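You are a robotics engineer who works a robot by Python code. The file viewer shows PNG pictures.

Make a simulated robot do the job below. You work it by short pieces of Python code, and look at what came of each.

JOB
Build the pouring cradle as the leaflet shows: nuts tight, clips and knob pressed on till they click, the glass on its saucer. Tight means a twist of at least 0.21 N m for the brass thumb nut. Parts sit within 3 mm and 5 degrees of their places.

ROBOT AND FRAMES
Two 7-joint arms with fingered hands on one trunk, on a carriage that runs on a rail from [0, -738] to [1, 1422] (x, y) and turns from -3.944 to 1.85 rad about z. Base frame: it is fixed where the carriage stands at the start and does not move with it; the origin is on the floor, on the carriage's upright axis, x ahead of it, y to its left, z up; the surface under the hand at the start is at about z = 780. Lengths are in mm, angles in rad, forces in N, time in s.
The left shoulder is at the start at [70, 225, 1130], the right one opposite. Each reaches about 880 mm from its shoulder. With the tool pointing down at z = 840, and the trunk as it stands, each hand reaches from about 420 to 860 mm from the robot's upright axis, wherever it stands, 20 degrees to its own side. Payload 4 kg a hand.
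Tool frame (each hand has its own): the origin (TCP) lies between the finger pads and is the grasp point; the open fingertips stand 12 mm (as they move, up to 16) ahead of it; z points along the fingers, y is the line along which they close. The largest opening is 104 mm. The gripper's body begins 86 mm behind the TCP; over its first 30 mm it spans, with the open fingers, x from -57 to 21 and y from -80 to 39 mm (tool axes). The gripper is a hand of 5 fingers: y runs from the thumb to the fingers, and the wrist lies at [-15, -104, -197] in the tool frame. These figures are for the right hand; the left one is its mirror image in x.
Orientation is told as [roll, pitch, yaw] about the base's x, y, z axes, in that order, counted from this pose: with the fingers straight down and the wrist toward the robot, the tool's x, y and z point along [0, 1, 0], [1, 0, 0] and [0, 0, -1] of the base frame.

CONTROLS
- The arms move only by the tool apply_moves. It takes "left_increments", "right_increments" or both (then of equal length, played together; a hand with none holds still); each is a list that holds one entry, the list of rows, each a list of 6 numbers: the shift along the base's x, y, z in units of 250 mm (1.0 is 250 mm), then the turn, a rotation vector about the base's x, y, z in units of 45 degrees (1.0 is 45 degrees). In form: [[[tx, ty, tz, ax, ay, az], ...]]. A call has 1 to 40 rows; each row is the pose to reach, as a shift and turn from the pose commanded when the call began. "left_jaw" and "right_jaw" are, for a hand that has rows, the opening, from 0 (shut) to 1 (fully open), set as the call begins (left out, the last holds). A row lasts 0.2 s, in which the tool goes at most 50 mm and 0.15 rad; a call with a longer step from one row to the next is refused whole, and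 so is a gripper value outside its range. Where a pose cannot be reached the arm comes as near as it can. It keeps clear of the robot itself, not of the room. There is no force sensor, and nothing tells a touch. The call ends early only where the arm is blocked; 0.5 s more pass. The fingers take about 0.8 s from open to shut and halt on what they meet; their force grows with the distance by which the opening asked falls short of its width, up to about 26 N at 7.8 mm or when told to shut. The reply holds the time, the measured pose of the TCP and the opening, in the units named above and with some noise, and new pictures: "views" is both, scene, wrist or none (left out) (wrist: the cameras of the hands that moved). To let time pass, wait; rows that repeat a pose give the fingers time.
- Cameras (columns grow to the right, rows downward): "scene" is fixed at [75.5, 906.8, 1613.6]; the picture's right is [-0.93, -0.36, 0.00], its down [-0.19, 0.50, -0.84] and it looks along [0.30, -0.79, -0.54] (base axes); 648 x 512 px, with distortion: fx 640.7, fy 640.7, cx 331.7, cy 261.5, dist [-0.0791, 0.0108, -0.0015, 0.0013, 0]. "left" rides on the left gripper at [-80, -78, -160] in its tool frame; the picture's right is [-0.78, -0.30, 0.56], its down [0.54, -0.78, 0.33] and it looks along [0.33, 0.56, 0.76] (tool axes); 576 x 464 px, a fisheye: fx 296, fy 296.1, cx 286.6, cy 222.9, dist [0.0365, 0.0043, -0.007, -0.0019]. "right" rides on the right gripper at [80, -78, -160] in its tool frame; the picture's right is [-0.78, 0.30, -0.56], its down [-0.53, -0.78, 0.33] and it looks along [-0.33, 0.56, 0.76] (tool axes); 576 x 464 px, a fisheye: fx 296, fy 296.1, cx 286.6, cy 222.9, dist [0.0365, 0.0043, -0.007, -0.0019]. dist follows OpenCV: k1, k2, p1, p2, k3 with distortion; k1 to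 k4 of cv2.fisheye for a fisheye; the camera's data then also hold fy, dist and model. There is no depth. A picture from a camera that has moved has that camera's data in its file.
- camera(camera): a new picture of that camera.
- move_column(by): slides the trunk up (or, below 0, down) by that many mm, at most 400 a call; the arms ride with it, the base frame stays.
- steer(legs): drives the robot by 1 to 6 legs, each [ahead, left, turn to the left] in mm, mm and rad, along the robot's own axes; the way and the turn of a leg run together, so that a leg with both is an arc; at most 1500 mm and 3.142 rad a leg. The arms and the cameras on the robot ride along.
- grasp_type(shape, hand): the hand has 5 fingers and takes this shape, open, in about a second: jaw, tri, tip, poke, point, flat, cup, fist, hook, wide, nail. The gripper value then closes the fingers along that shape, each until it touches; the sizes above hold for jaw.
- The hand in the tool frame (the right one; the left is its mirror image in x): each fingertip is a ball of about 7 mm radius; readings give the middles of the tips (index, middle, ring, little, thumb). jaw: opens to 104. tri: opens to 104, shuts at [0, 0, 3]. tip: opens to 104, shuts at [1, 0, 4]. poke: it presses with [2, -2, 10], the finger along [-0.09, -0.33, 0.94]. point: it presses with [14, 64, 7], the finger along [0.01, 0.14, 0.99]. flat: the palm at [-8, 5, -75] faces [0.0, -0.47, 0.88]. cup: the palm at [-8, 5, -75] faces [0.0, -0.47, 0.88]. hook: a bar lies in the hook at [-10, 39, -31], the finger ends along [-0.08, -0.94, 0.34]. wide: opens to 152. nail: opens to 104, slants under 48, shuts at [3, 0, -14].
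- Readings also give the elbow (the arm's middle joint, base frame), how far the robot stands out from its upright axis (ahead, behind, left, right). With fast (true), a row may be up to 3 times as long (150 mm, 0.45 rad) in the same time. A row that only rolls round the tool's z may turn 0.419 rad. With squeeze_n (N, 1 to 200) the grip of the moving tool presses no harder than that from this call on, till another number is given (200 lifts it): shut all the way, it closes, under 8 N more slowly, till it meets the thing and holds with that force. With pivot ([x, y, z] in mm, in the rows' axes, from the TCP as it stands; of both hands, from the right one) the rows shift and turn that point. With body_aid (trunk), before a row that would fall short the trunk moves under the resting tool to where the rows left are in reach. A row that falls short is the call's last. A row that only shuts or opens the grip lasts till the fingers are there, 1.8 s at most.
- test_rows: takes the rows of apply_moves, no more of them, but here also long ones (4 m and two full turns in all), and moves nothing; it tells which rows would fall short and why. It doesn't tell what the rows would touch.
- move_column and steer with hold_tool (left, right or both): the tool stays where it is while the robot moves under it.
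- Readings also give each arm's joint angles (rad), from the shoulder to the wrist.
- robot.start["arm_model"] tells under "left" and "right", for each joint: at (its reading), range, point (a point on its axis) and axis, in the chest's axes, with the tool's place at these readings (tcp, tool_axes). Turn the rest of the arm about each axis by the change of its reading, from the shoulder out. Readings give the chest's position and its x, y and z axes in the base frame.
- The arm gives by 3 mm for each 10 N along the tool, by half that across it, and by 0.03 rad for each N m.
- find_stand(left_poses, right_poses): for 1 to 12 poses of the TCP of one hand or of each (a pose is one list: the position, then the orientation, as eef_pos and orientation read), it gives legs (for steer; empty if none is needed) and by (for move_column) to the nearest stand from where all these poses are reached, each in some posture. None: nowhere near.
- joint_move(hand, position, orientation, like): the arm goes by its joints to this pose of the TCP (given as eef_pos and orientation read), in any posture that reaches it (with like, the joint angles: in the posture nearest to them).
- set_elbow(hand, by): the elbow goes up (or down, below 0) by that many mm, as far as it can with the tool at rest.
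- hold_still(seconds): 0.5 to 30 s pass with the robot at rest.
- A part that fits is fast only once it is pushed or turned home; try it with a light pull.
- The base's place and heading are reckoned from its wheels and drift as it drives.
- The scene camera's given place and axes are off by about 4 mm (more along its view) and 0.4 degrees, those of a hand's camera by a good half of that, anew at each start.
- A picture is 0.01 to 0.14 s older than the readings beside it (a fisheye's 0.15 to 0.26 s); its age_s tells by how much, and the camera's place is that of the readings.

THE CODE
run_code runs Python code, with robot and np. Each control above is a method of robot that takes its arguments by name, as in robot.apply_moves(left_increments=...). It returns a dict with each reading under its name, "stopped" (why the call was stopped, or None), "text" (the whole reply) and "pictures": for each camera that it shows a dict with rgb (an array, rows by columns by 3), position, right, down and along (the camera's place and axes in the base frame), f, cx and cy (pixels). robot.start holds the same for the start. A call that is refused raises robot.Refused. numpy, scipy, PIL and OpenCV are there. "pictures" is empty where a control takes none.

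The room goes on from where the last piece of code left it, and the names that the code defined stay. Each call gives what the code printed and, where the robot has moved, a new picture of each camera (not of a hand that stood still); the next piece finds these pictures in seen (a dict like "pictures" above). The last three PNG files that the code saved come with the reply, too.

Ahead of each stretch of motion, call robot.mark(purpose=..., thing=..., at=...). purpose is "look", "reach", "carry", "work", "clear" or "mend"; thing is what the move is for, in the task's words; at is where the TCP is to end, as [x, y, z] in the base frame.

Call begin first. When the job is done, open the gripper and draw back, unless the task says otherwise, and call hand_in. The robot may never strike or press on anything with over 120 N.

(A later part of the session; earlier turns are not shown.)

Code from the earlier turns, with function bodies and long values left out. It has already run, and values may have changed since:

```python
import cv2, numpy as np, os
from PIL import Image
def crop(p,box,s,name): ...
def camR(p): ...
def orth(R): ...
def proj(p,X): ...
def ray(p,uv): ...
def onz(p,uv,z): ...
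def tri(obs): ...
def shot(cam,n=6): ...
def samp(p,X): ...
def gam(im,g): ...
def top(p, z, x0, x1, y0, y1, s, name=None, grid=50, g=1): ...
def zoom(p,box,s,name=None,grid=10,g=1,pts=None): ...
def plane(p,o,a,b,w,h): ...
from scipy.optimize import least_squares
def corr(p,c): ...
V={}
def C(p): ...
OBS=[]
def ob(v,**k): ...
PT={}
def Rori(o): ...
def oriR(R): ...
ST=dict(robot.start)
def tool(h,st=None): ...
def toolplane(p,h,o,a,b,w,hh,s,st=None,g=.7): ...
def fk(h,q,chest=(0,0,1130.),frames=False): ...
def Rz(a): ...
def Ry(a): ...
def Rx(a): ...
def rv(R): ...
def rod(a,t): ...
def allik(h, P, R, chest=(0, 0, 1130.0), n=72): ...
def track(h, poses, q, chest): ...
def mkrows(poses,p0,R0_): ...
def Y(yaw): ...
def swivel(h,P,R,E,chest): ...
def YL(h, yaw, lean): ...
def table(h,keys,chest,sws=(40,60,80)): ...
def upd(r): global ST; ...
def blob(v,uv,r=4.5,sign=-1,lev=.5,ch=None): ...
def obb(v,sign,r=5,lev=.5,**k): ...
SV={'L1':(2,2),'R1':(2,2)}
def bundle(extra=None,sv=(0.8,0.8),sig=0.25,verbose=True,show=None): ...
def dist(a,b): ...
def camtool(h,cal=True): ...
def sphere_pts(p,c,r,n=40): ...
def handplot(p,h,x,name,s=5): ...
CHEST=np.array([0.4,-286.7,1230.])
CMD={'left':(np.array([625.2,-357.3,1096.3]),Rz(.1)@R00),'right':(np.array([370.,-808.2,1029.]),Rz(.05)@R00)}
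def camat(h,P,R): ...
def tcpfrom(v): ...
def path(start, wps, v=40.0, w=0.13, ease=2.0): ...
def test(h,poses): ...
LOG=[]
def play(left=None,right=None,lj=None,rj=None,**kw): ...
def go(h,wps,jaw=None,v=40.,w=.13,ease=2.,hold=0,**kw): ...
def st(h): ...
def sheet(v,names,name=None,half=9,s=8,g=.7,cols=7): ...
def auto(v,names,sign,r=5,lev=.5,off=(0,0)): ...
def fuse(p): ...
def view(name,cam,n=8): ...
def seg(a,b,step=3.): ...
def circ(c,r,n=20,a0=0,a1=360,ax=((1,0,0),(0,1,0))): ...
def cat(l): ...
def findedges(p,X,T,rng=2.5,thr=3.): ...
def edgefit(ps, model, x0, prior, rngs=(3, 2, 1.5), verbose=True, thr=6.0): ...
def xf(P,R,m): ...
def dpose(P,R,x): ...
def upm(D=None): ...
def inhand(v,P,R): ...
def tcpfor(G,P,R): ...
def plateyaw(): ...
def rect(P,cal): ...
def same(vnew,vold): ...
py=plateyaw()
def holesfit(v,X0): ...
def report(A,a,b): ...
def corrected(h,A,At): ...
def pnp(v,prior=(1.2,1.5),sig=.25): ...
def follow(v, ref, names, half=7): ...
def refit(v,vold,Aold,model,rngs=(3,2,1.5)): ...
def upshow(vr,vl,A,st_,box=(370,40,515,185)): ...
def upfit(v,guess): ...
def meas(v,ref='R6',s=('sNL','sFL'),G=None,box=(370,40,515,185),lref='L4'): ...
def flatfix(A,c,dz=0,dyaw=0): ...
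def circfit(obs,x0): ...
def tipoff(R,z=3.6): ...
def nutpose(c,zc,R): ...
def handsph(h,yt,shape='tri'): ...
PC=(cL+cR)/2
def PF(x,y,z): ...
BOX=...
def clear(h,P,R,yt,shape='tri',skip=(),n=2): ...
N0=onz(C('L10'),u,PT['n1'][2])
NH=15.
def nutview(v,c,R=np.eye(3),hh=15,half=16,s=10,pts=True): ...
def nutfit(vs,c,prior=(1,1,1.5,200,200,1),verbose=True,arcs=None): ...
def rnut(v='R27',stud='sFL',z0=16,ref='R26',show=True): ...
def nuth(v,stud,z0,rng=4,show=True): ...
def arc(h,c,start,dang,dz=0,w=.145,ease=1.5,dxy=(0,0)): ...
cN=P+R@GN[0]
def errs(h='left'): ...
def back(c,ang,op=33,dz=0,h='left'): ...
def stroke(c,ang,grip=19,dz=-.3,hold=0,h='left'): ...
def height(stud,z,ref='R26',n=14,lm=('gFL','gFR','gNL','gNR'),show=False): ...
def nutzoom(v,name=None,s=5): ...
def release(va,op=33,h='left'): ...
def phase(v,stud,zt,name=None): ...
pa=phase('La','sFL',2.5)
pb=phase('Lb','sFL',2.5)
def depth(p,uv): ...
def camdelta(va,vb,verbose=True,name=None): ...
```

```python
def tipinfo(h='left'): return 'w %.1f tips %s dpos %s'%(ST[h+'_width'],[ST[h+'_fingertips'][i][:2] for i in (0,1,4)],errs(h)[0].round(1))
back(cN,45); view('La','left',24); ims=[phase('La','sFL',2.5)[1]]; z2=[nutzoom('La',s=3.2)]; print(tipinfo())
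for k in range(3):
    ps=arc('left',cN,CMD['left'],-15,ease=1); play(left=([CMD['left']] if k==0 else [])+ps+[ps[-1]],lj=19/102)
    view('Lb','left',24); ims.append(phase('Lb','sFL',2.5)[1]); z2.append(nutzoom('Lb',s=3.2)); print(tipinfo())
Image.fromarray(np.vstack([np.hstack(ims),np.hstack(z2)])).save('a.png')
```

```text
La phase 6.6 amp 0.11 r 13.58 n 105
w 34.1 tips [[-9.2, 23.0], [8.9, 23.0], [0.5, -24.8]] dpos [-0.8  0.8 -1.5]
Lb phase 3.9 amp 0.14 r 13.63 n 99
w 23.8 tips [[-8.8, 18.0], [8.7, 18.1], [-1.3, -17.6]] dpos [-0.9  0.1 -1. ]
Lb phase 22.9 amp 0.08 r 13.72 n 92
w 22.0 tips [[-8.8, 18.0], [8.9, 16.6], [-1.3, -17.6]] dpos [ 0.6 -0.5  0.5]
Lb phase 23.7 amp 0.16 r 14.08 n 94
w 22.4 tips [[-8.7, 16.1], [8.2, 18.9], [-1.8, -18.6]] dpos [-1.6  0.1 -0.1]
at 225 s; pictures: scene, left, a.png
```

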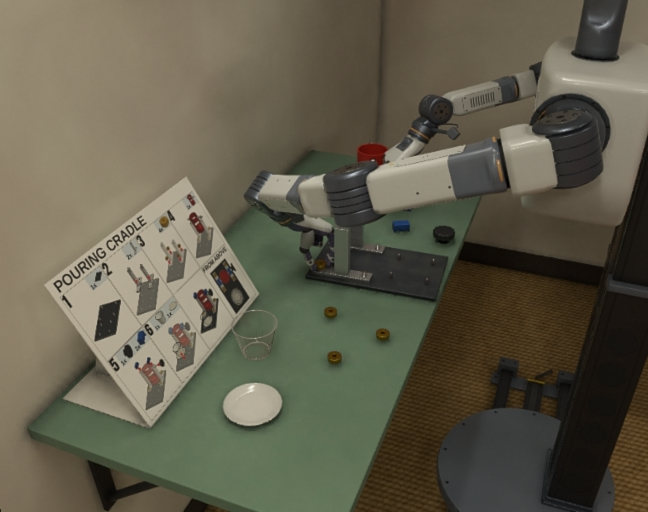

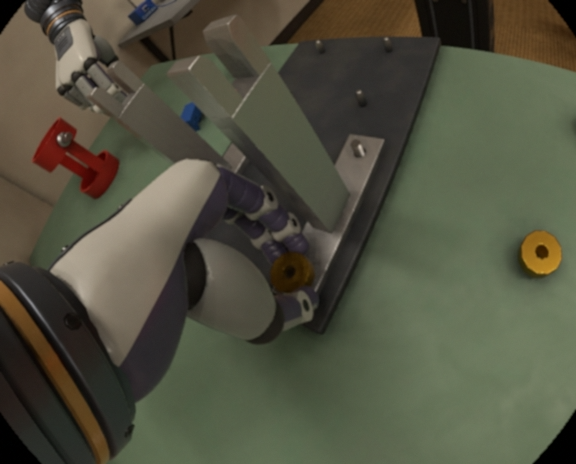

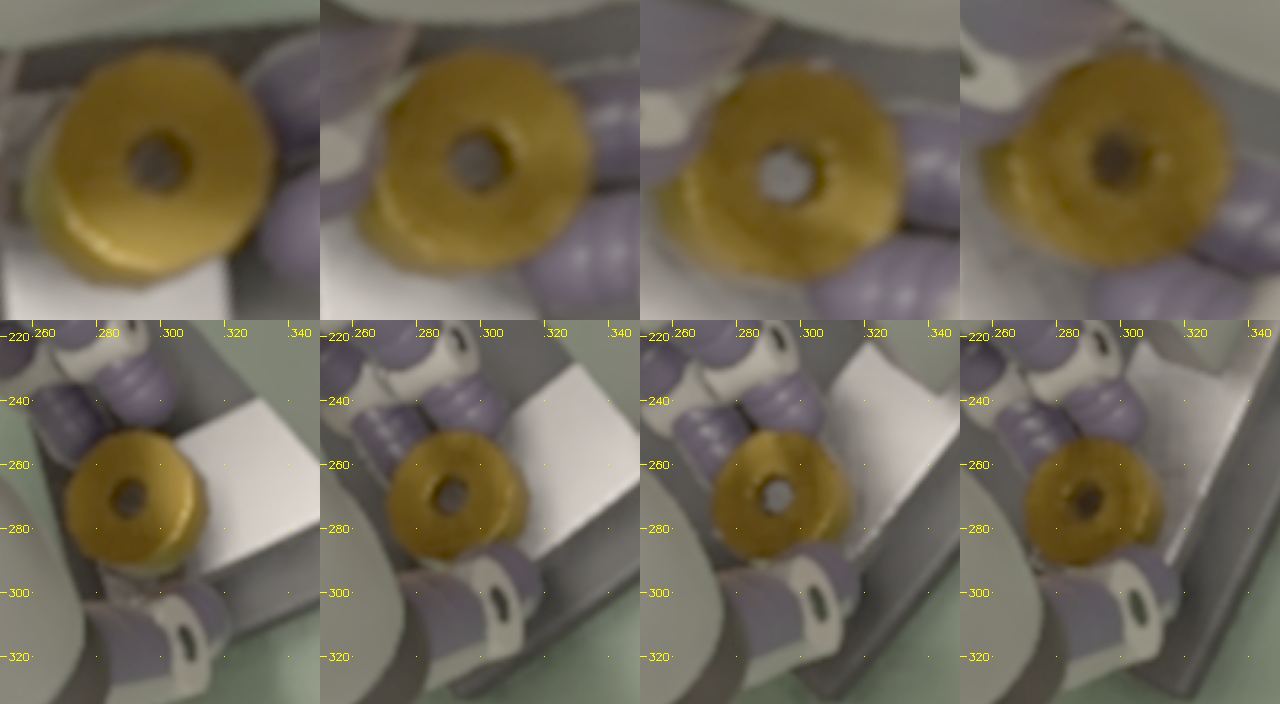

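```python
def outline(v,c,ch='yel'):
    p=C(v); g=p['rgb'].astype(np.float32); yel=g[...,0]-g[...,2]
    th=np.radians(np.arange(0,360,2.)); rr=np.arange(9.5,18,.05); c=np.array(c,float)
    for it in range(3):
        X=c+np.stack([np.cos(th)[:,None]*rr,np.sin(th)[:,None]*rr,0*th[:,None]*rr],-1); U=proj(p,X).astype(np.float32)
        I=cv2.remap(yel,U[...,0],U[...,1],cv2.INTER_CUBIC); A=cv2.remap(g,U[...,0],U[...,1],cv2.INTER_CUBIC)
        ins=A[:,45:60].mean(1); out=A[:,110:125].mean(1); d=ins-out
        w=((A-out[:,None])*d[:,None]).sum(2)/(d*d).sum(1)[:,None]
        r=rr[52]+.05*np.clip(w[:,52:118],0,1).sum(1)
        toc=p['position'][:2]-c[:2]; ok=((np.cos(th)*toc[0]+np.sin(th)*toc[1])/np.linalg.norm(toc)<.1)&(I[:,110:125].mean(1)<.35*I[:,45:60].mean(1))
        B=np.c_[np.ones_like(th),np.cos(th),np.sin(th)]; k=least_squares(lambda k:np.r_[(B@k-r)[ok]/.2,(k[0]-13.7)/.05],[13.7,0,0],loss='cauchy').x
        c=c+(k[1],k[2],0)
    return th,r,ok,A,c
rows=[]
for v,c in (('L9',PT['n2']),('L10',N0),('La',PT['sFL']+(0,0,2.5)),('Lr',PT['sFL']+(0,0,2.5)),('Lb',PT['sFL']+(0,0,2.5))):
    th,r,ok,A,c=outline(v,c); im=cv2.resize(gam(np.clip(A,0,255).astype(np.uint8),.5).transpose(1,0,2)[::-1],None,fx=6,fy=1.2)
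    for i in range(180): cv2.circle(im,(6*i+3,int(im.shape[0]/2-(r[i]-13.7)*100)),2,(0,255,255) if ok[i] else (255,0,0),-1)
    rows.append(im)
Image.fromarray(np.vstack(rows)).save('a.png')
```

```text
at 225 s; pictures: a.png
```

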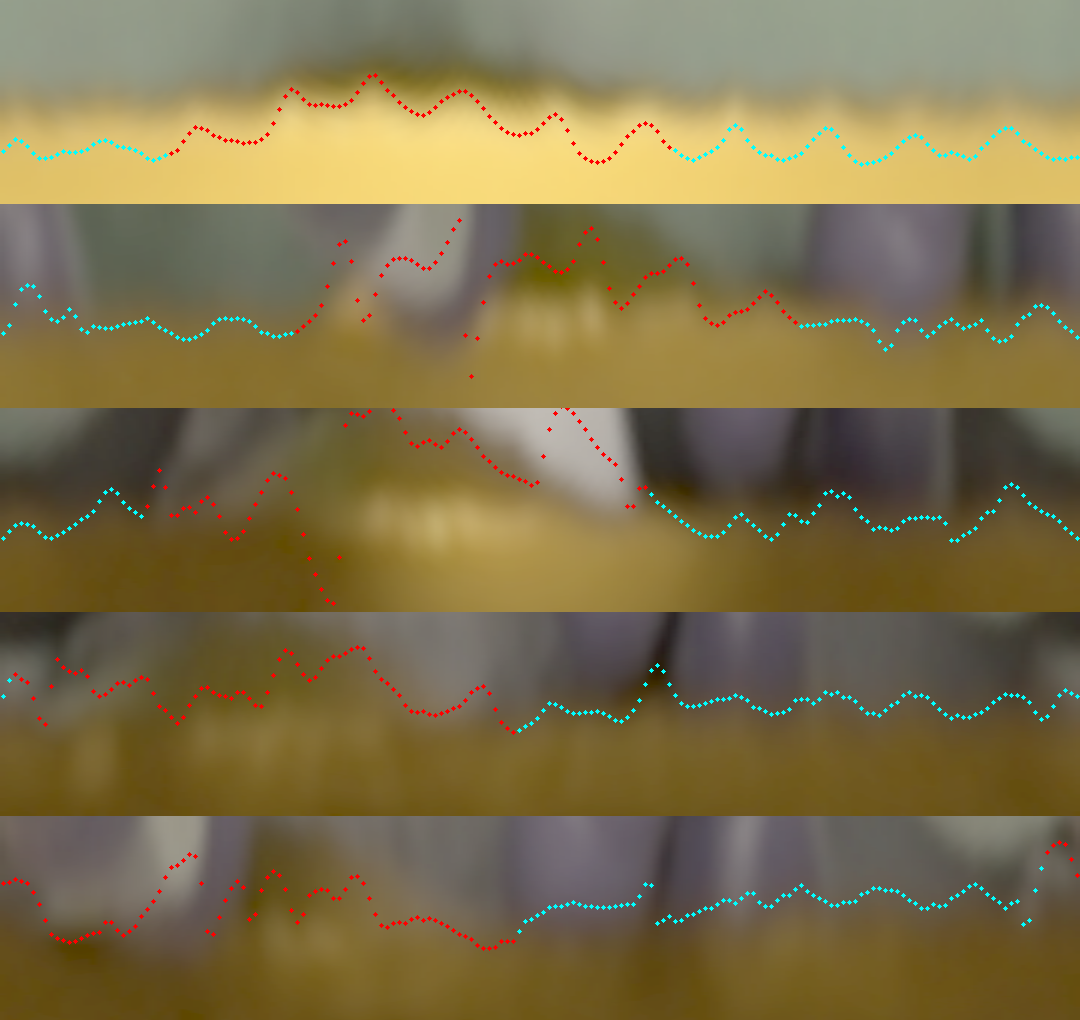

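```python
def phase(v,stud,zt):
    p=C(v); c=PT[stud]+(0,0,zt)
    # start from the middle of the yellow patch
    best=None; g=p['rgb'].astype(np.float32); yel=(g[...,0]-g[...,2])/(g[...,0]+10)
    th,r,ok,A,c=outline(v,c)
    out=A[:,105:125].mean(1); ch=np.linalg.norm(np.roll(out,2,0)-np.roll(out,-2,0),axis=1)/(np.linalg.norm(out,axis=1)+15)
    w=ok/(1+(ch/.12)**2); B=np.c_[np.ones_like(th),np.cos(th),np.sin(th),np.cos(2*th),np.sin(2*th),np.cos(12*th),np.sin(12*th)]
    k=least_squares(lambda k:np.r_[np.sqrt(w)*(B@k-r)/.06,k[1:5]/.5],np.r_[13.7,np.zeros(6)],loss='cauchy').x
    ph=np.degrees(np.arctan2(k[6],k[5]))/12%30
    im=cv2.resize(gam(np.clip(A,0,255).astype(np.uint8),.5).transpose(1,0,2)[::-1],None,fx=6,fy=.8)
    for i in range(180): cv2.circle(im,(6*i+3,int(im.shape[0]/2-(r[i]-13.7)*100)),2,(0,255,255) if w[i]>.4 else (255,0,0),-1)
    for j in range(12): cv2.line(im,(int((ph+30*j)*3+3),0),(int((ph+30*j)*3+3),20),(255,255,255),2)
    print('%s phase %.1f amp %.2f n %.0f'%(v,ph,np.hypot(k[5],k[6]),w.sum()),end='; '); return ph,im
def openh(op=33,h='left'): play(**{h:[CMD[h]],h[0]+'j':op/102})
ims=[phase('La','sFL',2.5)[1],phase('Lb','sFL',2.5)[1]]
openh(); view('Lc','left',24); ims.append(phase('Lc','sFL',2.5)[1])
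back(cN,75); hz=height('sFL',2.3); stroke(cN,75,dz=-.2,hold=1); view('L14','left'); openh(); view('Ld','left',24); ims.append(phase('Ld','sFL',2.5)[1])
Image.fromarray(np.vstack(ims)).save('a.png')
Image.fromarray(np.hstack([nutzoom('L13',s=3),nutzoom('L14',s=3),nutzoom('Ld',s=3)])).save('b.png')
```

```text
La phase 7.1 amp 0.15 n 54; Lb phase 23.7 amp 0.06 n 50; Lc phase 27.2 amp 0.10 n 54; h 2.39 (hole 2.30) cam shift [ 0.06 -0.58]
t232 dpos [-1.4  1.3 -0.8] yaw 4.8 3.3 w 22.1 tipx [-8.4, 9.5, -0.2] elb 1121 | Ld phase 23.2 amp 0.07 n 55;
at 234 s; pictures: scene, left, a.png, b.png
```

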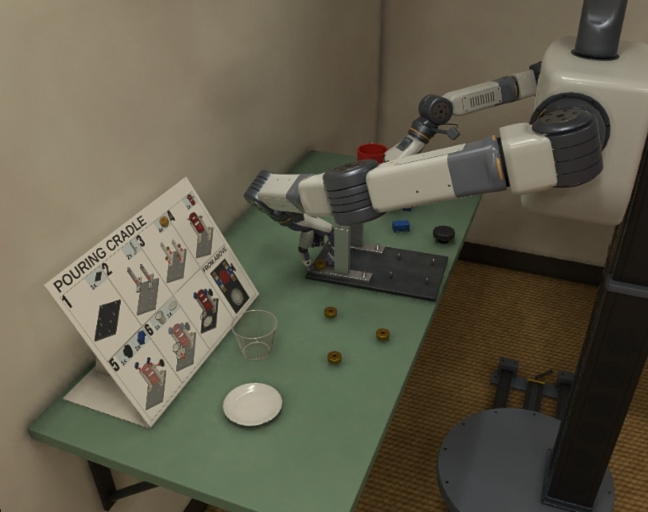

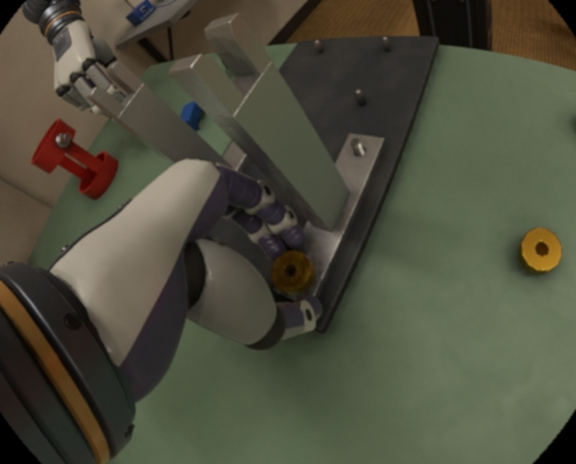

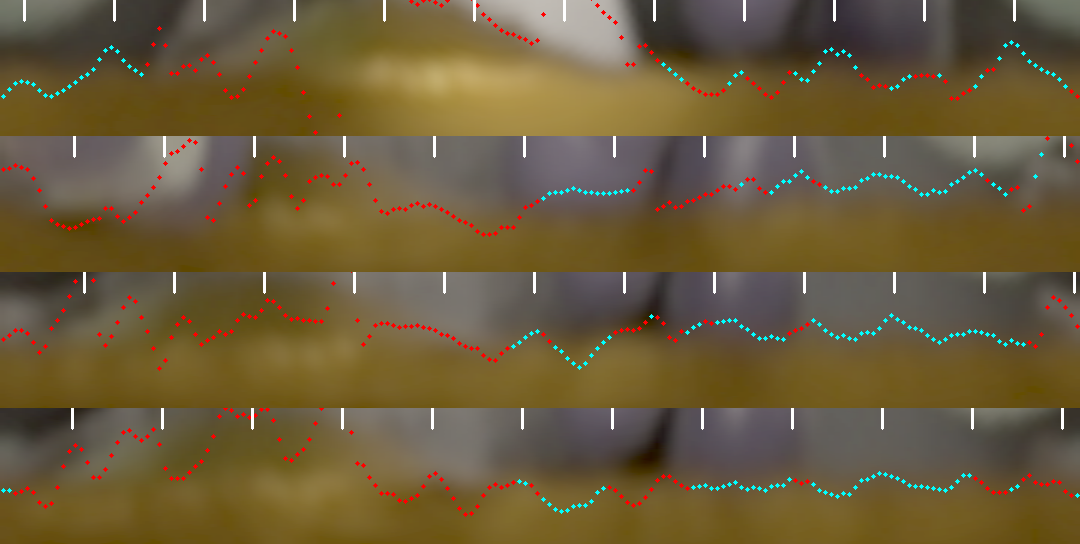

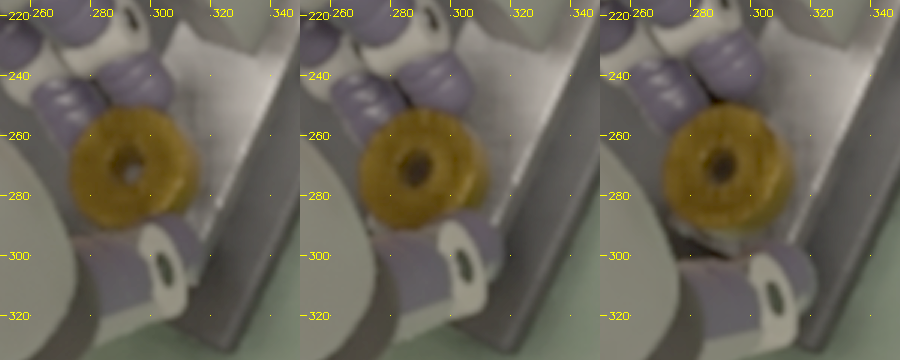

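```python
def track(va,vb,uv,half=7,rng=8):
    o=np.arange(-half,half+.01,.5); A,B=np.meshgrid(o,o); W=np.exp(-(A*A+B*B)/(2*(half*.6)**2))
    def G(v): return np.log(V[v]['rgb'].astype(np.float32).mean(2)+8)
    ga,gb=G(va),G(vb); S=lambda g,d:cv2.remap(g,(A+uv[0]+d[0]).astype(np.float32),(B+uv[1]+d[1]).astype(np.float32),cv2.INTER_CUBIC)
    T=S(ga,(0,0)); T=T-(T*W).sum()/W.sum()
    def sc(d): I=S(gb,d); I=I-(I*W).sum()/W.sum(); return (W*I*T).sum()/np.sqrt((W*I*I).sum()*(W*T*T).sum())
    d=np.zeros(2)
    for stp,k in ((1,rng),(.25,3),(.0625,3)):
        c=[d+np.array([i,j])*stp for i in range(-k,k+1) for j in range(-k,k+1)]; d=c[int(np.argmax([sc(x) for x in c]))]
    return d
ct=camtool('left')
def tomm(uv,d,z):
    f=lambda u:(lambda r:ct['position']+r*(z-ct['position'][2])/r[2])(ray(ct,u)[0])
    return (f(np.array(uv)+d)-f(np.array(uv,float)))[:2].round(1)
def defl(va,vb): return 'thumb %s index %s middle %s nut %s'%(tomm((305,305),track(va,vb,(305,305)),-18),tomm((294,221),track(va,vb,(294,221)),-13),tomm((270,248),track(va,vb,(270,248)),0),tomm((291,270),track(va,vb,(291,270),half=20,rng=5),-2))
back(cN,40); play(left=[CMD['left']]*2,lj=15.5/102); view('G0','left',12); print(tipinfo(),defl('L13','G0')); zs=[nutzoom('G0',s=2.5)]
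for k in range(5):
    ps=arc('left',cN,CMD['left'],-8,ease=.5); play(left=ps+[ps[-1]])
    view('G%d'%(k+1),'left',16); phase('G%d'%(k+1),'sFL',2.5); print(ST['t'],ST['left_width'],defl('G0','G%d'%(k+1)),errs()[0].round(1)); zs.append(nutzoom('G%d'%(k+1),s=2.5))
Image.fromarray(np.hstack(zs)).save('a.png')
```

```text
w 22.5 tips [[-8.1, 16.8], [9.6, 17.5], [-1.3, -16.4]] dpos [-0.8 -0.1 -0.3] thumb [-0.2  0.4] index [ 0.6 -0.1] middle [1.2 0.3] nut [2.3 0.6]
G1 phase 20.8 amp 0.08 n 47; 238.3 21.4 thumb [-1.3  1. ] index [-0.5  0.3] middle [ 0.5 -0.5] nut [-1.3  0.4] [-1.   0.  -0.5]
G2 phase 20.4 amp 0.04 n 48; 239.2 22.0 thumb [-1.8  1.1] index [-0.2  0.1] middle [-0.5 -0.1] nut [-5.3  1.4] [-0.6 -0.3 -0.6]
G3 phase 21.7 amp 0.09 n 47; 240.1 21.3 thumb [-2.5  1.5] index [0.2 0. ] middle [-0.7 -0. ] nut [-5.3  1.4] [-1.6 -0.1 -0.9]
G4 phase 22.1 amp 0.15 n 50; 240.9 21.5 thumb [1.5 0.9] index [-0.3  0.6] middle [-0.7  0. ] nut [-2.3 -0.1] [-0.   0.7 -2.5]
G5 phase 21.3 amp 0.10 n 44; 242.0 18.5 thumb [-4.9  2.9] index [-0.7 -0.1] middle [-1.  -2.9] nut [-4.1 -1.8] [ 0.5 -4.4 -1.5]
at 242 s; pictures: scene, left, a.png
```

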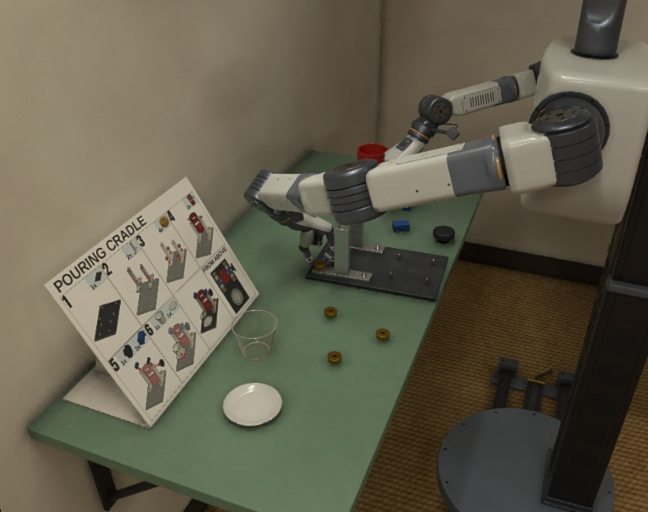

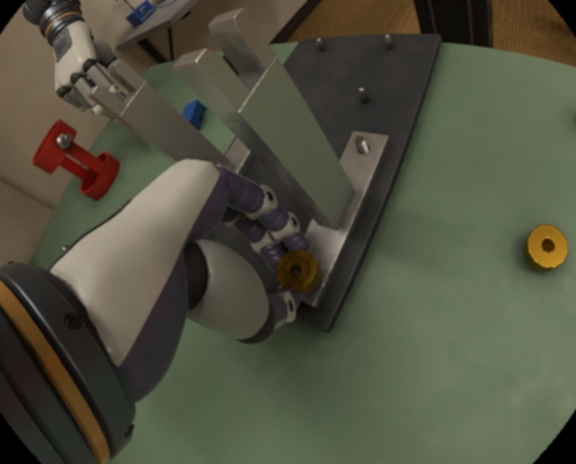

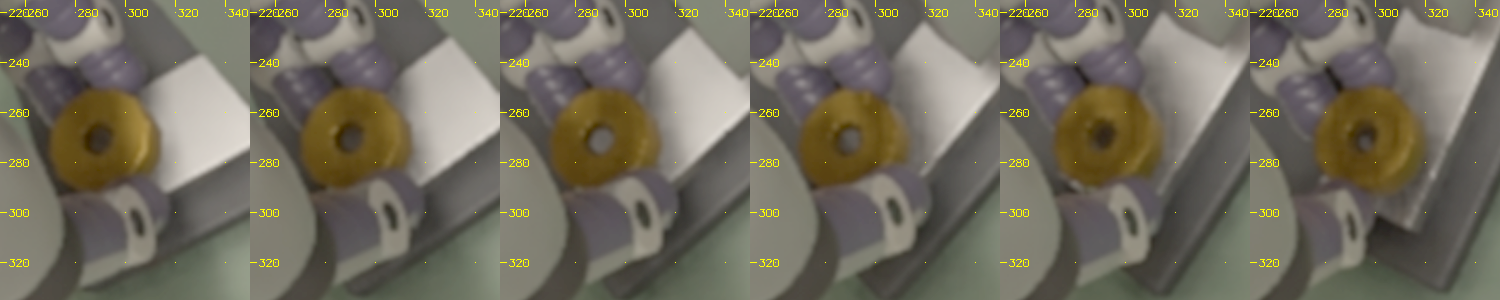

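```python
print(tipinfo()); openh(); view('Lr','left'); camdelta('G5','Lr'); print(tipinfo())
back(cN,60,dz=1.0); play(left=[CMD['left']]*2,lj=17.5/102); view('G0','left',12); print(tipinfo(),CMD['left'][0]); zs=[nutzoom('G0',s=2.5)]
P,R=CMD['left']
for k in (1,2,3):
    play(left=[(P+(0,0,2*k-1),R),(P+(0,0,2*k),R),(P+(0,0,2*k),R)]); view('G%d'%k,'left',12); camdelta('G0','G%d'%k); print(2*k,tipinfo(),[ST['left_fingertips'][i][2] for i in (0,1,4)]); zs.append(nutzoom('G%d'%k,s=2.5))
play(left=[(P+(0,0,3),R),(P,R),(P,R)]); view('G4','left',12); camdelta('G0','G4'); zs.append(nutzoom('G4',s=2.5))
Image.fromarray(np.hstack(zs)).save('a.png')
```

```text
w 18.5 tips [[-9.6, 16.6], [8.6, 14.0], [9.1, -13.5]] dpos [ 0.5 -4.4 -1.5]
hand moved [-1.4   3.89  0.05] turned mrad [ 8.19  4.13 -1.49] sd [0.09 0.22 0.08] n 120 med 0.15
w 34.3 tips [[-9.0, 24.7], [9.2, 23.8], [-0.6, -24.8]] dpos [-0.6  1.5 -2.5]
w 21.4 tips [[-8.8, 15.4], [7.7, 18.0], [-1.0, -17.1]] dpos [-0.3 -0.3 -0.2] [ 543.77 -230.52  813.11]
hand moved [-0.08 -0.02  0.61] turned mrad [2.44 1.69 0.55] sd [0.17 0.22 0.15] n 63 med 0.08
2 w 22.1 tips [[-9.7, 16.7], [9.6, 18.8], [0.7, -17.3]] dpos [-1.2 -0.7 -1. ] [4.1, 3.5, 2.1]
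hand moved [-0.12  0.18  1.04] turned mrad [2.78 2.15 0.89] sd [0.21 0.27 0.18] n 63 med 0.09
4 w 21.5 tips [[-9.7, 16.7], [9.6, 18.8], [0.5, -17.2]] dpos [-1.7 -0.9 -2.7] [4.1, 3.5, 3.1]
hand moved [-0.35  0.33  1.72] turned mrad [3.28 3.62 0.97] sd [0.19 0.25 0.18] n 63 med 0.10
6 w 21.6 tips [[-9.7, 16.7], [9.6, 18.8], [0.5, -17.2]] dpos [-2.   0.1 -4.1] [4.1, 3.5, 3.1]
hand moved [-0.05 -0.17  0.45] turned mrad [2.1  1.94 1.84] sd [0.16 0.21 0.18] n 63 med 0.08
at 250 s; pictures: scene, left, a.png
```

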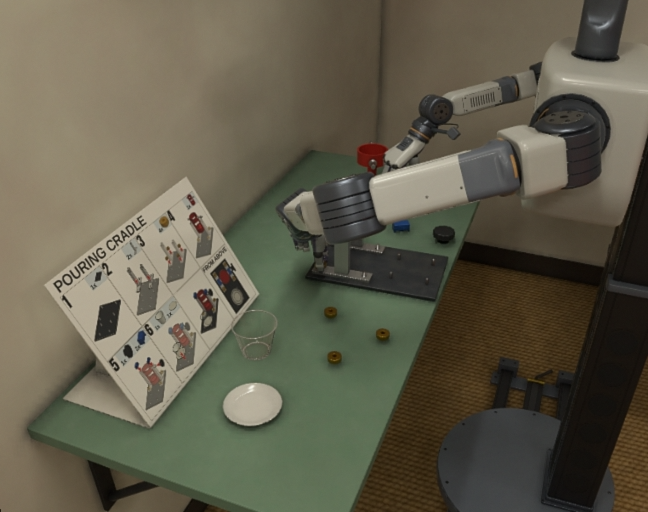

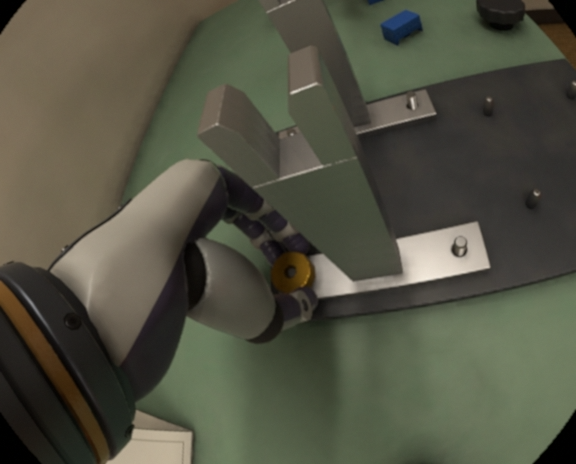

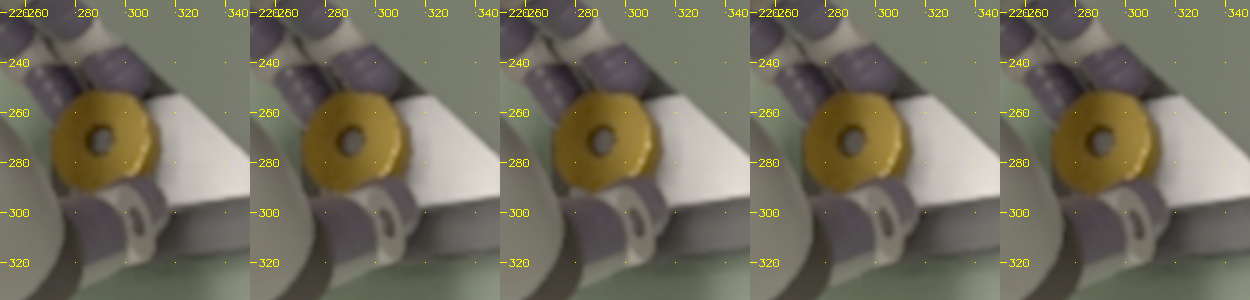

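```python
robot.mark(purpose='work',thing='brass thumb nut 1',at=[545.5,-230.7,813])
phase('G4','sFL',2.5)
for k in range(3):
    ps=arc('left',cN,CMD['left'],-20,w=.1,ease=1); play(left=ps+[ps[-1]]); view('G%d'%k,'left',16); phase('G%d'%k,'sFL',2.5); print(tipinfo())
openh(); view('Ld','left',24); camdelta('G2','Ld'); phase('Ld','sFL',2.5)
Image.fromarray(np.hstack([nutzoom(v,s=2.5) for v in ('G0','G1','G2','Ld')])).save('a.png')
```

```text
G4 phase 21.5 amp 0.12 n 55; G0 phase 20.0 amp 0.09 n 54; w 21.9 tips [[-8.1, 17.6], [8.7, 16.9], [-2.2, -17.0]] dpos [ 0.7 -0.3  0.6]
G1 phase 24.3 amp 0.09 n 49; w 23.0 tips [[-9.8, 15.9], [9.9, 18.2], [-2.2, -17.0]] dpos [-1.5  0.3 -0.5]
G2 phase 21.0 amp 0.07 n 54; w 22.0 tips [[-8.5, 18.1], [9.0, 15.0], [3.8, -16.5]] dpos [ 1.  -1.7  0.1]
hand moved [-1.46  0.78 -0.01] turned mrad [-1.89  0.2  -8.41] sd [0.1  0.22 0.09] n 120 med 0.16
Ld phase 22.1 amp 0.08 n 55;
at 256 s; pictures: scene, left, a.png
```

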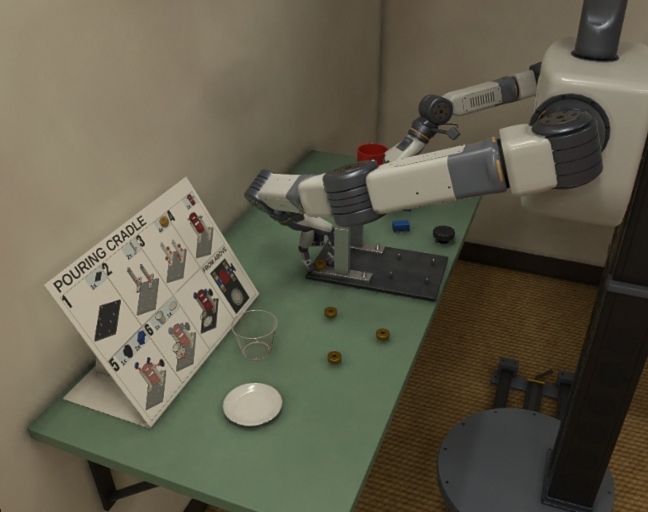

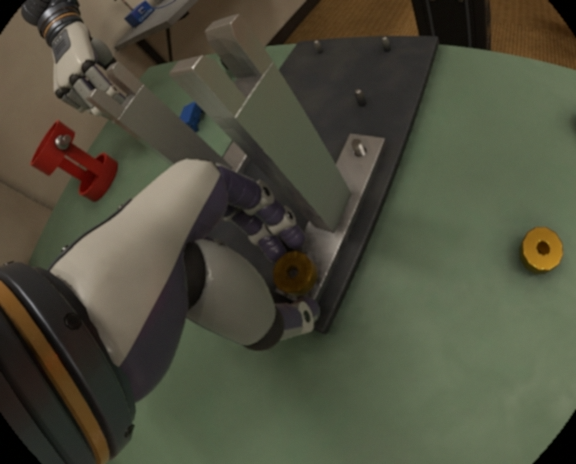

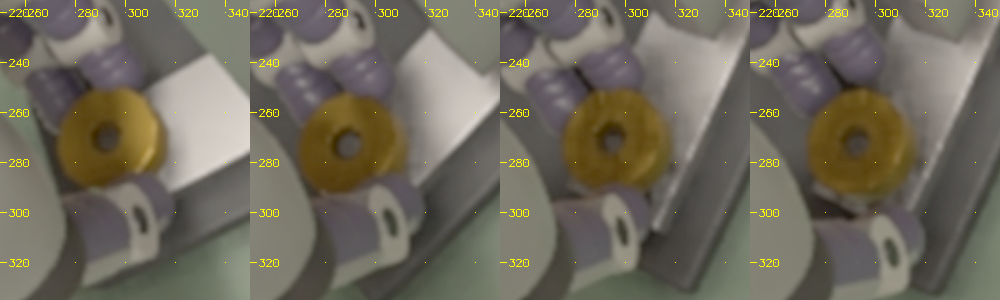

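```python
def armclear(h,P,R,q):
    Pq,Rq,ax,pt=fk(h,q,CHEST,True); E,W=pt[3],pt[5]; out=9e9
    for t in np.linspace(0,1,12):
        Xw=Rz(-py)@(E+(W-E)*t-PC)
        for k in ('colL','colR','table'):
            c,hs=BOX[k]; d=np.abs(Xw-c)-hs; out=min(out,np.linalg.norm(np.clip(d,0,None))-(65-20*t))
    return round(out)
def scan(stud,yaws,ln,shape='tri',zc=809.5,yt=25):
    for y in yaws:
        P,R=nutpose(PT[stud],zc,YL('left',y,ln)); sol=[s for s in allik('left',P,R,CHEST) if s[0][5]<0]
        sol=[s for s in sol if 55<swivel('left',P,R,s[1],CHEST)<100]
        b=max(sol,key=lambda s:s[2]) if sol else None
        print(stud,ln,y,clear('left',P,R,yt,shape,skip=(stud,),n=3),'| margin %.2f elbow bend %.2f arm %d'%(b[2],b[0][3],armclear('left',P,R,b[0])) if b else '| no IK')
scan('sFR',(-30,-40,-50,-110,-120,-128),-8)
scan('sFR',(-40,-120,-128),-4)
scan('sNL',(-30,-45,-60,-90,-120,-135,-150),24)
scan('sNL',(-30,-45,-60,-90,-120,-135,-150),32,'tip')
scan('sNR',(-30,-45,-135,-150),32,'tip')
```

```text
sFR -8 -30 2.6:footR/thumb 5.2:colL/wrist 5.6:colR/thumb | margin 0.71 elbow bend 1.50 arm 22
sFR -8 -40 2.5:colL/wrist 2.8:footR/thumb 8.7:plate/mid | margin 0.72 elbow bend 1.45 arm 20
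sFR -8 -50 2.0:colL/wrist 2.8:footR/mid 8.7:plate/mid | margin 0.72 elbow bend 1.39 arm 19
sFR -8 -110 4.2:footR/idx 8.7:plate/mid 14.3:colR/idx | margin 0.39 elbow bend 0.67 arm 54
sFR -8 -120 3.3:footR/idx 8.7:plate/mid 9.8:colR/idx | margin 0.27 elbow bend 0.44 arm 55
sFR -8 -128 3.3:footR/idx 5.7:colR/idx 8.7:plate/mid | no IK
sFR -4 -40 2.8:footR/thumb 5.5:colR/thumb 7.7:colL/wrist | margin 0.70 elbow bend 1.47 arm 25
sFR -4 -120 2.7:footR/idx 8.7:colR/idx 9.4:plate/mid | margin 0.36 elbow bend 0.64 arm 55
sFR -4 -128 2.6:footR/idx 4.5:colR/idx 9.4:plate/mid | margin 0.27 elbow bend 0.46 arm 56
sNL 24 -30 -15.6:colL/curl 0.7:footL/idx 6.3:plate/idx | margin 0.48 elbow bend 2.03 arm 123
sNL 24 -45 -9.5:colL/curl 3.2:footL/thumb 6.3:plate/idx | margin 0.44 elbow bend 2.07 arm 123
sNL 24 -60 -3.2:colL/curl 5.0:footL/thumb 6.3:plate/idx | margin 0.42 elbow bend 2.09 arm 119
sNL 24 -90 3.8:footL/idx 6.0:colL/curl 6.3:plate/idx | margin 0.50 elbow bend 2.01 arm 106
sNL 24 -120 0.1:footL/idx 6.3:plate/idx 14.7:colL/curl | margin 0.68 elbow bend 1.83 arm 89
sNL 24 -135 2.7:footL/idx 6.3:plate/idx 12.6:colL/thumb | margin 0.80 elbow bend 1.72 arm 81
sNL 24 -150 2.5:footL/thumb 6.3:plate/idx 6.8:colL/palm | margin 0.92 elbow bend 1.60 arm 69
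sNL 32 -30 -10.9:colL/curl 0.9:footL/idx 8.9:plate/idx | margin 0.42 elbow bend 1.99 arm 124
sNL 32 -45 -2.8:colL/curl 2.2:footL/idx 8.9:plate/idx | margin 0.45 elbow bend 2.06 arm 136
sNL 32 -60 4.3:footL/idx 4.4:colL/curl 8.9:plate/idx | margin 0.41 elbow bend 2.10 arm 133
sNL 32 -90 5.6:footL/idx 8.9:plate/idx 13.9:colL/curl | margin 0.45 elbow bend 2.06 arm 121
sNL 32 -120 2.3:footL/idx 8.9:plate/idx 19.1:colL/thumb | margin 0.63 elbow bend 1.89 arm 104
sNL 32 -135 1.8:footL/idx 8.9:plate/idx 12.7:colL/thumb | margin 0.75 elbow bend 1.77 arm 95
sNL 32 -150 2.5:footL/thumb 7.2:colL/thumb 8.9:plate/idx | margin 0.86 elbow bend 1.63 arm 86
sNR 32 -30 -10.9:colR/curl 0.9:footR/idx 8.9:plate/idx | margin 0.37 elbow bend 1.67 arm 106
sNR 32 -45 -2.7:colR/curl 2.3:footR/idx 8.9:plate/idx | margin 0.51 elbow bend 1.78 arm 110
sNR 32 -135 -12.4:colL/wrist 1.8:footR/idx 8.9:plate/idx | margin 0.85 elbow bend 1.63 arm 5
sNR 32 -150 -17.4:colL/wrist 2.5:footR/thumb 7.2:colR/thumb | margin 0.79 elbow bend 1.49 arm 0
at 256 s; pictures: none, as the robot has not moved
```

```python
OBS[:]=[o for o in OBS if o[0] not in ('Rh','L12','R7','R8','R9','R10','R11','R12','R16','R17','R18','R19','R20','R21','R22','R23','R24','R25')]
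V['Lq']=V['Ld']; V['Lp']=V['G4']
auto('Lq',['n2'],-1,r=10); follow('Lq','L11',['sNL','gFL'],half=6)
follow('Lp','L11',['sNL','gFL','sNR'],half=6)
Image.fromarray(np.vstack([sheet(v,['n2','sNL','sNR','sFR','gFL','gFR','gNL','gNR'],cols=8) for v in ('Lq','Lp')])).save('a.png')
```

```text
far Lq n2 [545.07 246.95] [542.65 247.7 ]
lost sNL 0.51
lost sNL 0.74
lost sNR 0.53
at 256 s; pictures: a.png
```

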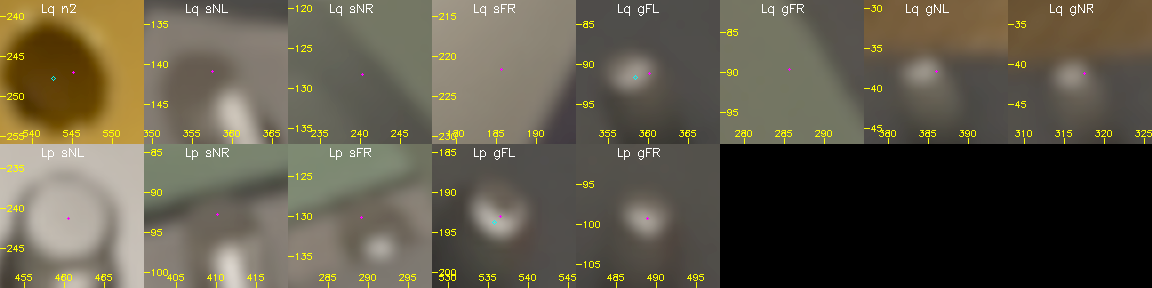

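```python
ob('Lq',gFL=(357.8,91),gNL=(384.2,38),gNR=(315.9,41.5),sNL=(356.3,140.8)); ob('Lp',sNL=(460.5,241.4),sNR=(410.8,94),gFL=(536.4,192.6),gFR=(488.6,99))
SV['L11']=(1.5,1); SV['L9']=(1.2,1)
old={k:v.copy() for k,v in PT.items()}
bundle(rect,sv=(.8,1.),show=['sFL','sFR','sNL','sNR','n2','n3','n4','Lq','Lp','L9','L10','L11','L4','R26','R15','gFL','cFR','Bh1'])
print(old['sFL'],old['n2'])
```

```text
left [-1.18  3.44  4.68  1.01  0.73  1.43] [1.13 0.96 1.65 1.18 1.35 1.29]
right [ 3.18 -0.58 -0.55 -1.56  0.5  -0.77] [1.22 0.89 1.65 1.17 1.06 1.19]
scene [-4.77  0.92  1.9  -2.09  2.36  2.34] [2.5  2.62 2.41 1.5  1.68 1.59]
L10 [ 0.36  0.18 -0.33  0.57  0.11  0.47]
L11 [-1.19  0.35 -1.24 -0.3  -0.1  -0.38]
L4 [-0.09  0.22  0.38 -0.58  0.09  0.62]
L9 [-0.8   0.11 -0.57 -0.1  -0.04 -0.04]
Lp [-0.6  -0.28 -0.05  0.22 -0.53  0.08]
Lq [ 0.57  0.08  0.31 -0.08  0.47  0.  ]
R15 [-0.17  0.1   0.51 -0.36  0.25  0.07]
R26 [-0.98  0.14  0.95 -0.32 -0.44  0.04]
Bh1 [ 579.6  -494.81  789.59] [0.6 0.5 2.1] 
cFR [ 580.5  -381.52  792.3 ] [0.6 0.6 2.1] 
gFL [ 385.05 -261.75  808.71] [0.5 0.5 2.1] L11:0.4 Lq:0.4
n2 [467.4  -96.05 796.06] [0.5 0.5 2.1] 
n3 [409.34  34.95 796.09] [0.6 0.6 2.1] 
n4 [343.2  -64.69 796.06] [0.6 0.5 2.1] 
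sFL [ 544.65 -231.95  813.41] [0.5 0.5 2.1] 
sFR [ 551.73 -355.99  813.47] [0.5 0.5 2.1] R2:0.4 S1:0.4
sNL [ 440.9  -237.9   813.49] [0.5 0.5 2.1] Lq:0.9
sNR [ 447.96 -361.82  813.42] [0.5 0.5 2.1] S1:0.5 Lp:0.6
[ 544.62 -231.24  813.08] [467.27 -95.29 795.87]
at 256 s; pictures: none, as the robot has not moved
```

```python
py=plateyaw(); cL=(PT['sFL']+PT['sNL'])/2; cR=(PT['sFR']+PT['sNR'])/2; PC=(cL+cR)/2; PC[2]=0; ZT=781.2
BOX['nFL']=((52,62,808.5),(14,14,7.5))
def minclear(h,ps,yt,shape='tri',skip=()):
    return min((clear(h,*p,yt,shape,skip=skip,n=1) for p in ps),key=lambda s:float(s.split(':')[0]))
P,R=CMD['left']; Rn=YL('left',-42,-4); G2=nutpose(PT['n2'],ZT+9.3,Rn)
ps=path(CMD['left'],[(P+(3,2,22),R,15),(P+(8,45,35),Rz(25)@R,35),(G2[0]+(0,0,25),Rn,35),(G2[0],Rn,14)])
print(len(ps),test('left',ps),minclear('left',ps[:-1],27,skip=('nFL','sFL','footL')))
robot.mark(purpose='reach',thing='brass thumb nut 2',at=list(G2[0]))
play(left=ps,lj=40/102)
play(left=[CMD['left']]*2,lj=19/102); st('left'); view('L20','left')
follow('L20','L10',['n4','sNL','gFL','sNR'],half=9); follow('L20','L4',['n3'],half=9); pnp('L20')
def nutinhand(v,h,c0):
    p=C(v); u=blob(v,proj(p,c0),9,-1); N=onz(p,u,c0[2]); Pt,Rt=tcpfrom(v); print('nut moved',N-c0,'in hand',Rt.T@(N-Pt),'px',u,'tcp-cmd',Pt-CMD[h][0]); return (Rt.T@(N-Pt),Rt.T),u
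GN,uN=nutinhand('L20','left',PT['n2']); nutzoom('L20','a.png',s=3)
```

```text
17 every row is in reach 5.3:colL/idx
left t 261.6 cmd [467.57 -95.86 794.09] eef-cmd [-0.47  0.46  0.21] rot [1.27 0.2  4.04] fk-cmd [-0.8  -0.25 -0.79] [ 1.84  2.11 -1.62] w 20.6 
  q [1.258, 1.012, -1.957, 1.892, 0.845, -0.408, 0.567] elbow [253.4, 212.8, 1162.3] tips [[-9.0, 15.5, 4.6], [9.0, 16.1, 3.9], [-0.9, -19.0, 3.7]]
code30:19: RuntimeWarning: invalid value encountered in scalar divide
  a=I-(I*W).sum((0,1))/W.sum(); b=T-(T*W).sum((0,1))/W.sum(); return (W*a*b).sum()/np.sqrt((W*a*a).sum()*(W*b*b).sum())
lost gFL nan
L20 dv [-0.97  0.82  0.25 -2.18 -0.84 -6.91] res [0.14 0.3 ]
nut moved [0.05 1.85 0.  ] in hand [ 0.21 -0.58 -2.18] px [292.73 273.36] tcp-cmd [ 0.07  1.   -0.2 ]
at 262 s; pictures: scene, left, a.png
```

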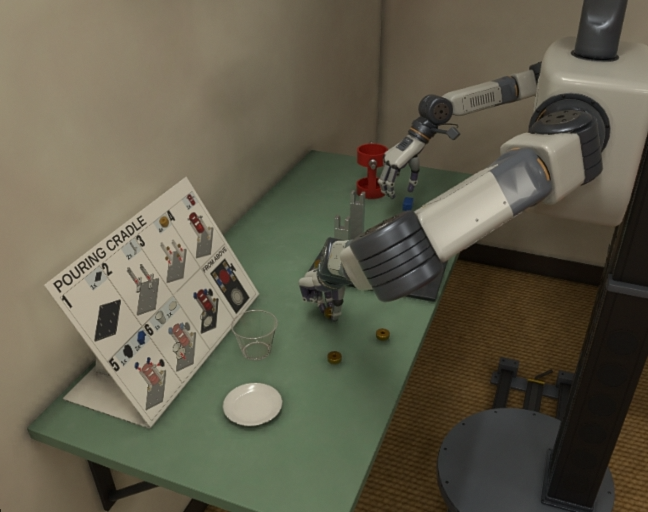

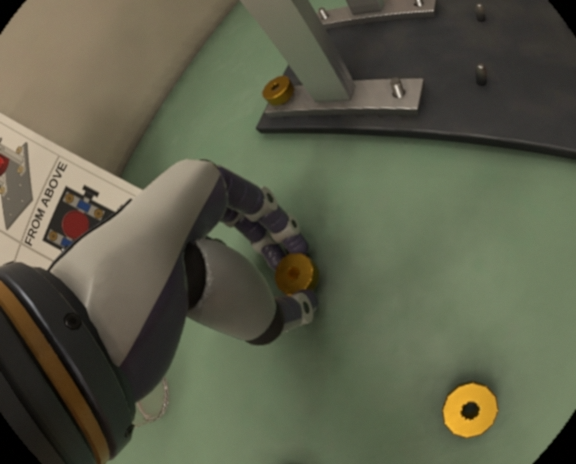

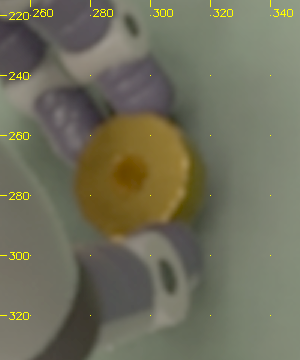

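```python
V['L20']['dv']=np.zeros(6); GN,uN=nutinhand('L20','left',PT['n2'])
H=tcpfor(GN,PT['sFR']+(0,0,NH+3.5),np.eye(3)); P0_,R0_=CMD['left']
ps=path(CMD['left'],[(P0_+(15,-5,35),R0_,22),(np.array([568,-170,858.]),H[1],42),(np.array([578,-280,858.]),H[1],42),(H[0]+(2,5,12),H[1],35),(H[0],H[1],12)])
print(len(ps),test('left',ps),minclear('left',ps[1:],20))
robot.mark(purpose='carry',thing='brass thumb nut 2',at=list(H[0]-(0,0,11)))
play(left=ps+[ps[-1]]); st('left'); view('L21','left'); view('R30','right',14); same('R30','R26'); follow('R30','R26',['gFL','gFR','gNL','gNR','sNR']); pnp('R30')
Pt,Rt=tcpfrom('L21'); N1=Pt+Rt@GN[0]; print(N1-PT['sFR'])
Image.fromarray(np.hstack([zoom(C('L21'),(250,20,576,380),2,g=.7,grid=20,pts=[PT[k] for k in ('sFL','sNL','sNR','sFR','gFL','gFR','gNR')]+[N1]),zoom(C('R30'),(250,45,330,135),8,g=.7,pts=np.vstack([PT['sFR'],N1,circ(N1,13.6)[0]]))])).save('a.png')
```

```text
nut moved [-0.39  0.44  0.  ] in hand [ 0.27 -0.53 -2.05] px [292.74 273.38] tcp-cmd [-0.45 -0.41 -0.07]
13 every row is in reach 6.0:colR/thumb
left t 264.9 cmd [ 551.84 -356.65  829.94] eef-cmd [ 0.56  0.15 -0.64] rot [-0.36 -0.37  3.29] fk-cmd [-0.29 -0.4  -0.18] [1.3  0.69 0.09] w 20.0 
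  q [1.323, 0.281, -1.852, 1.492, 0.897, -0.668, 0.855] elbow [391.7, 15.7, 1139.5] tips [[-9.1, 16.9, 4.7], [9.0, 16.1, 3.9], [-1.6, -21.1, 3.0]]
R30 dv [-1.19  0.07  1.25 -0.14  0.06 -0.24] res [0.23 0.06 0.09 0.14 0.18]
[-0.17 -0.53 17.97]
at 265 s; pictures: scene, left, a.png
```

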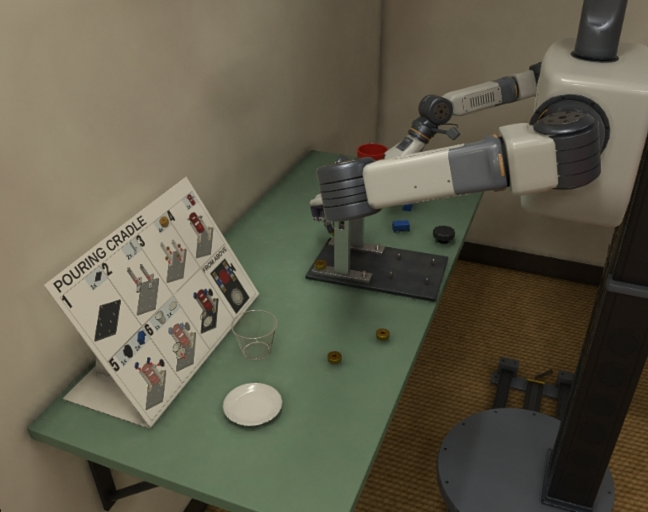

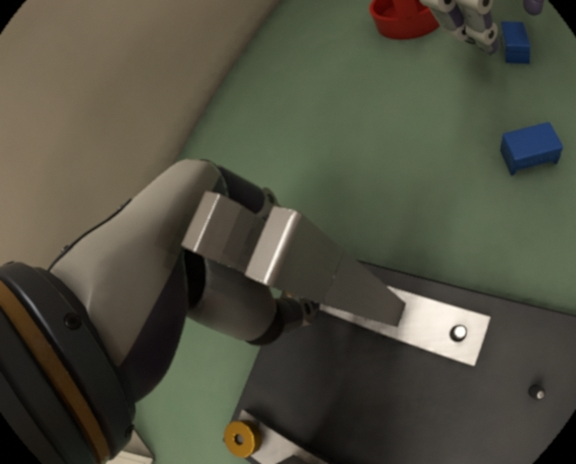

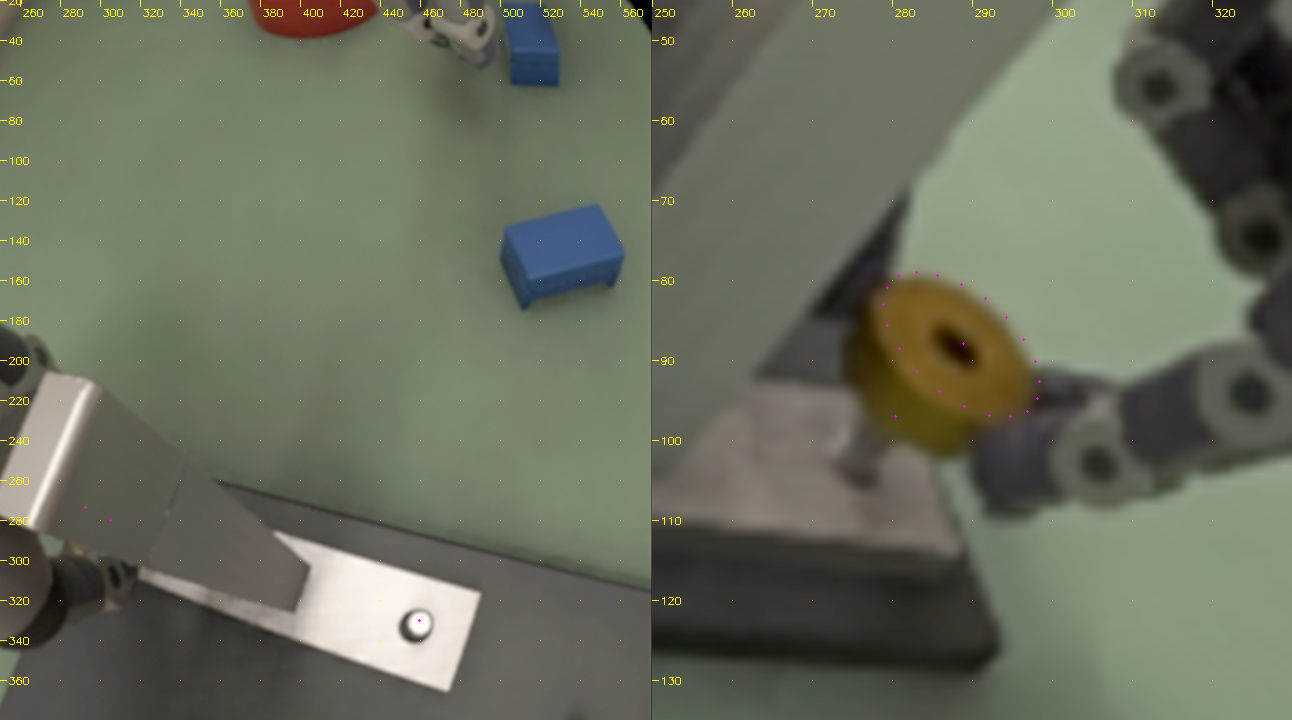

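```python
PT['tFL']=PT['sFL']+(0,0,2.4)
obb('L21',1,r=8,sNR=(460,331)); obb('L21',1,r=5,gFR=(540,395)); obb('L21',-1,r=8,tFL=(239,439.5)); pnp('L21')
def nutoff(vown,vobs,h,G,stud,sig=(.5,1.,1.)):
    Pt,Rt=tcpfrom(vown); N1=Pt+Rt@G[0]; p=C(vobs); mm=np.linalg.norm(N1-p['position'])/296
    u=blob(vobs,proj(p,N1),max(3,6.5/mm)); s=least_squares(lambda d:np.r_[(proj(p,N1+Rt@d)-u)/.15,d/sig],np.zeros(3))
    N=N1+Rt@s.x; print('model',N1-PT[stud],'shift in hand',s.x,'-> nut-stud',N-PT[stud]); return N
N2=nutoff('L21','R30','left',GN,'sFR'); e=N2-PT['sFR']
P,R=CMD['left']; dxy=np.array([-e[0],-e[1],0]); dzt=e[2]-7.7+1.3
go('left',[(P+dxy+(0,0,-1.5),R,2),(P+dxy+(0,0,-dzt),R,3.5)],ease=1,hold=1); st('left')
hz=height('sFR',8,ref='R30',show=True)
```

```text
blob moved L21 gFR (540, 395) [538.79 394.94]
blob moved L21 tFL (239, 439.5) [237.29 439.6 ]
L21 dv [ 0.79 -0.36  1.32  0.27  0.74 -0.51] res [0.63 0.73 0.19]
model [ 0.   -1.5  16.61] shift in hand [ 0.06 -1.11 -0.32] -> nut-stud [-0.77 -0.7  16.92]
left t 266.7 cmd [ 552.62 -355.94  819.42] eef-cmd [0.48 0.34 0.78] rot [-0.36 -0.37  3.29] fk-cmd [1.08 0.75 1.18] [ 2.48 -2.57 -0.41] w 19.4 
  q [1.306, 0.278, -1.855, 1.471, 0.885, -0.653, 0.848] elbow [388.4, 13.3, 1135.5] tips [[-9.0, 16.2, 4.1], [9.0, 16.1, 3.9], [-1.6, -21.1, 3.0]]
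h 7.48 (hole 8.00) cam shift [0.13 0.07]
at 267 s; pictures: scene, left, a.png
```

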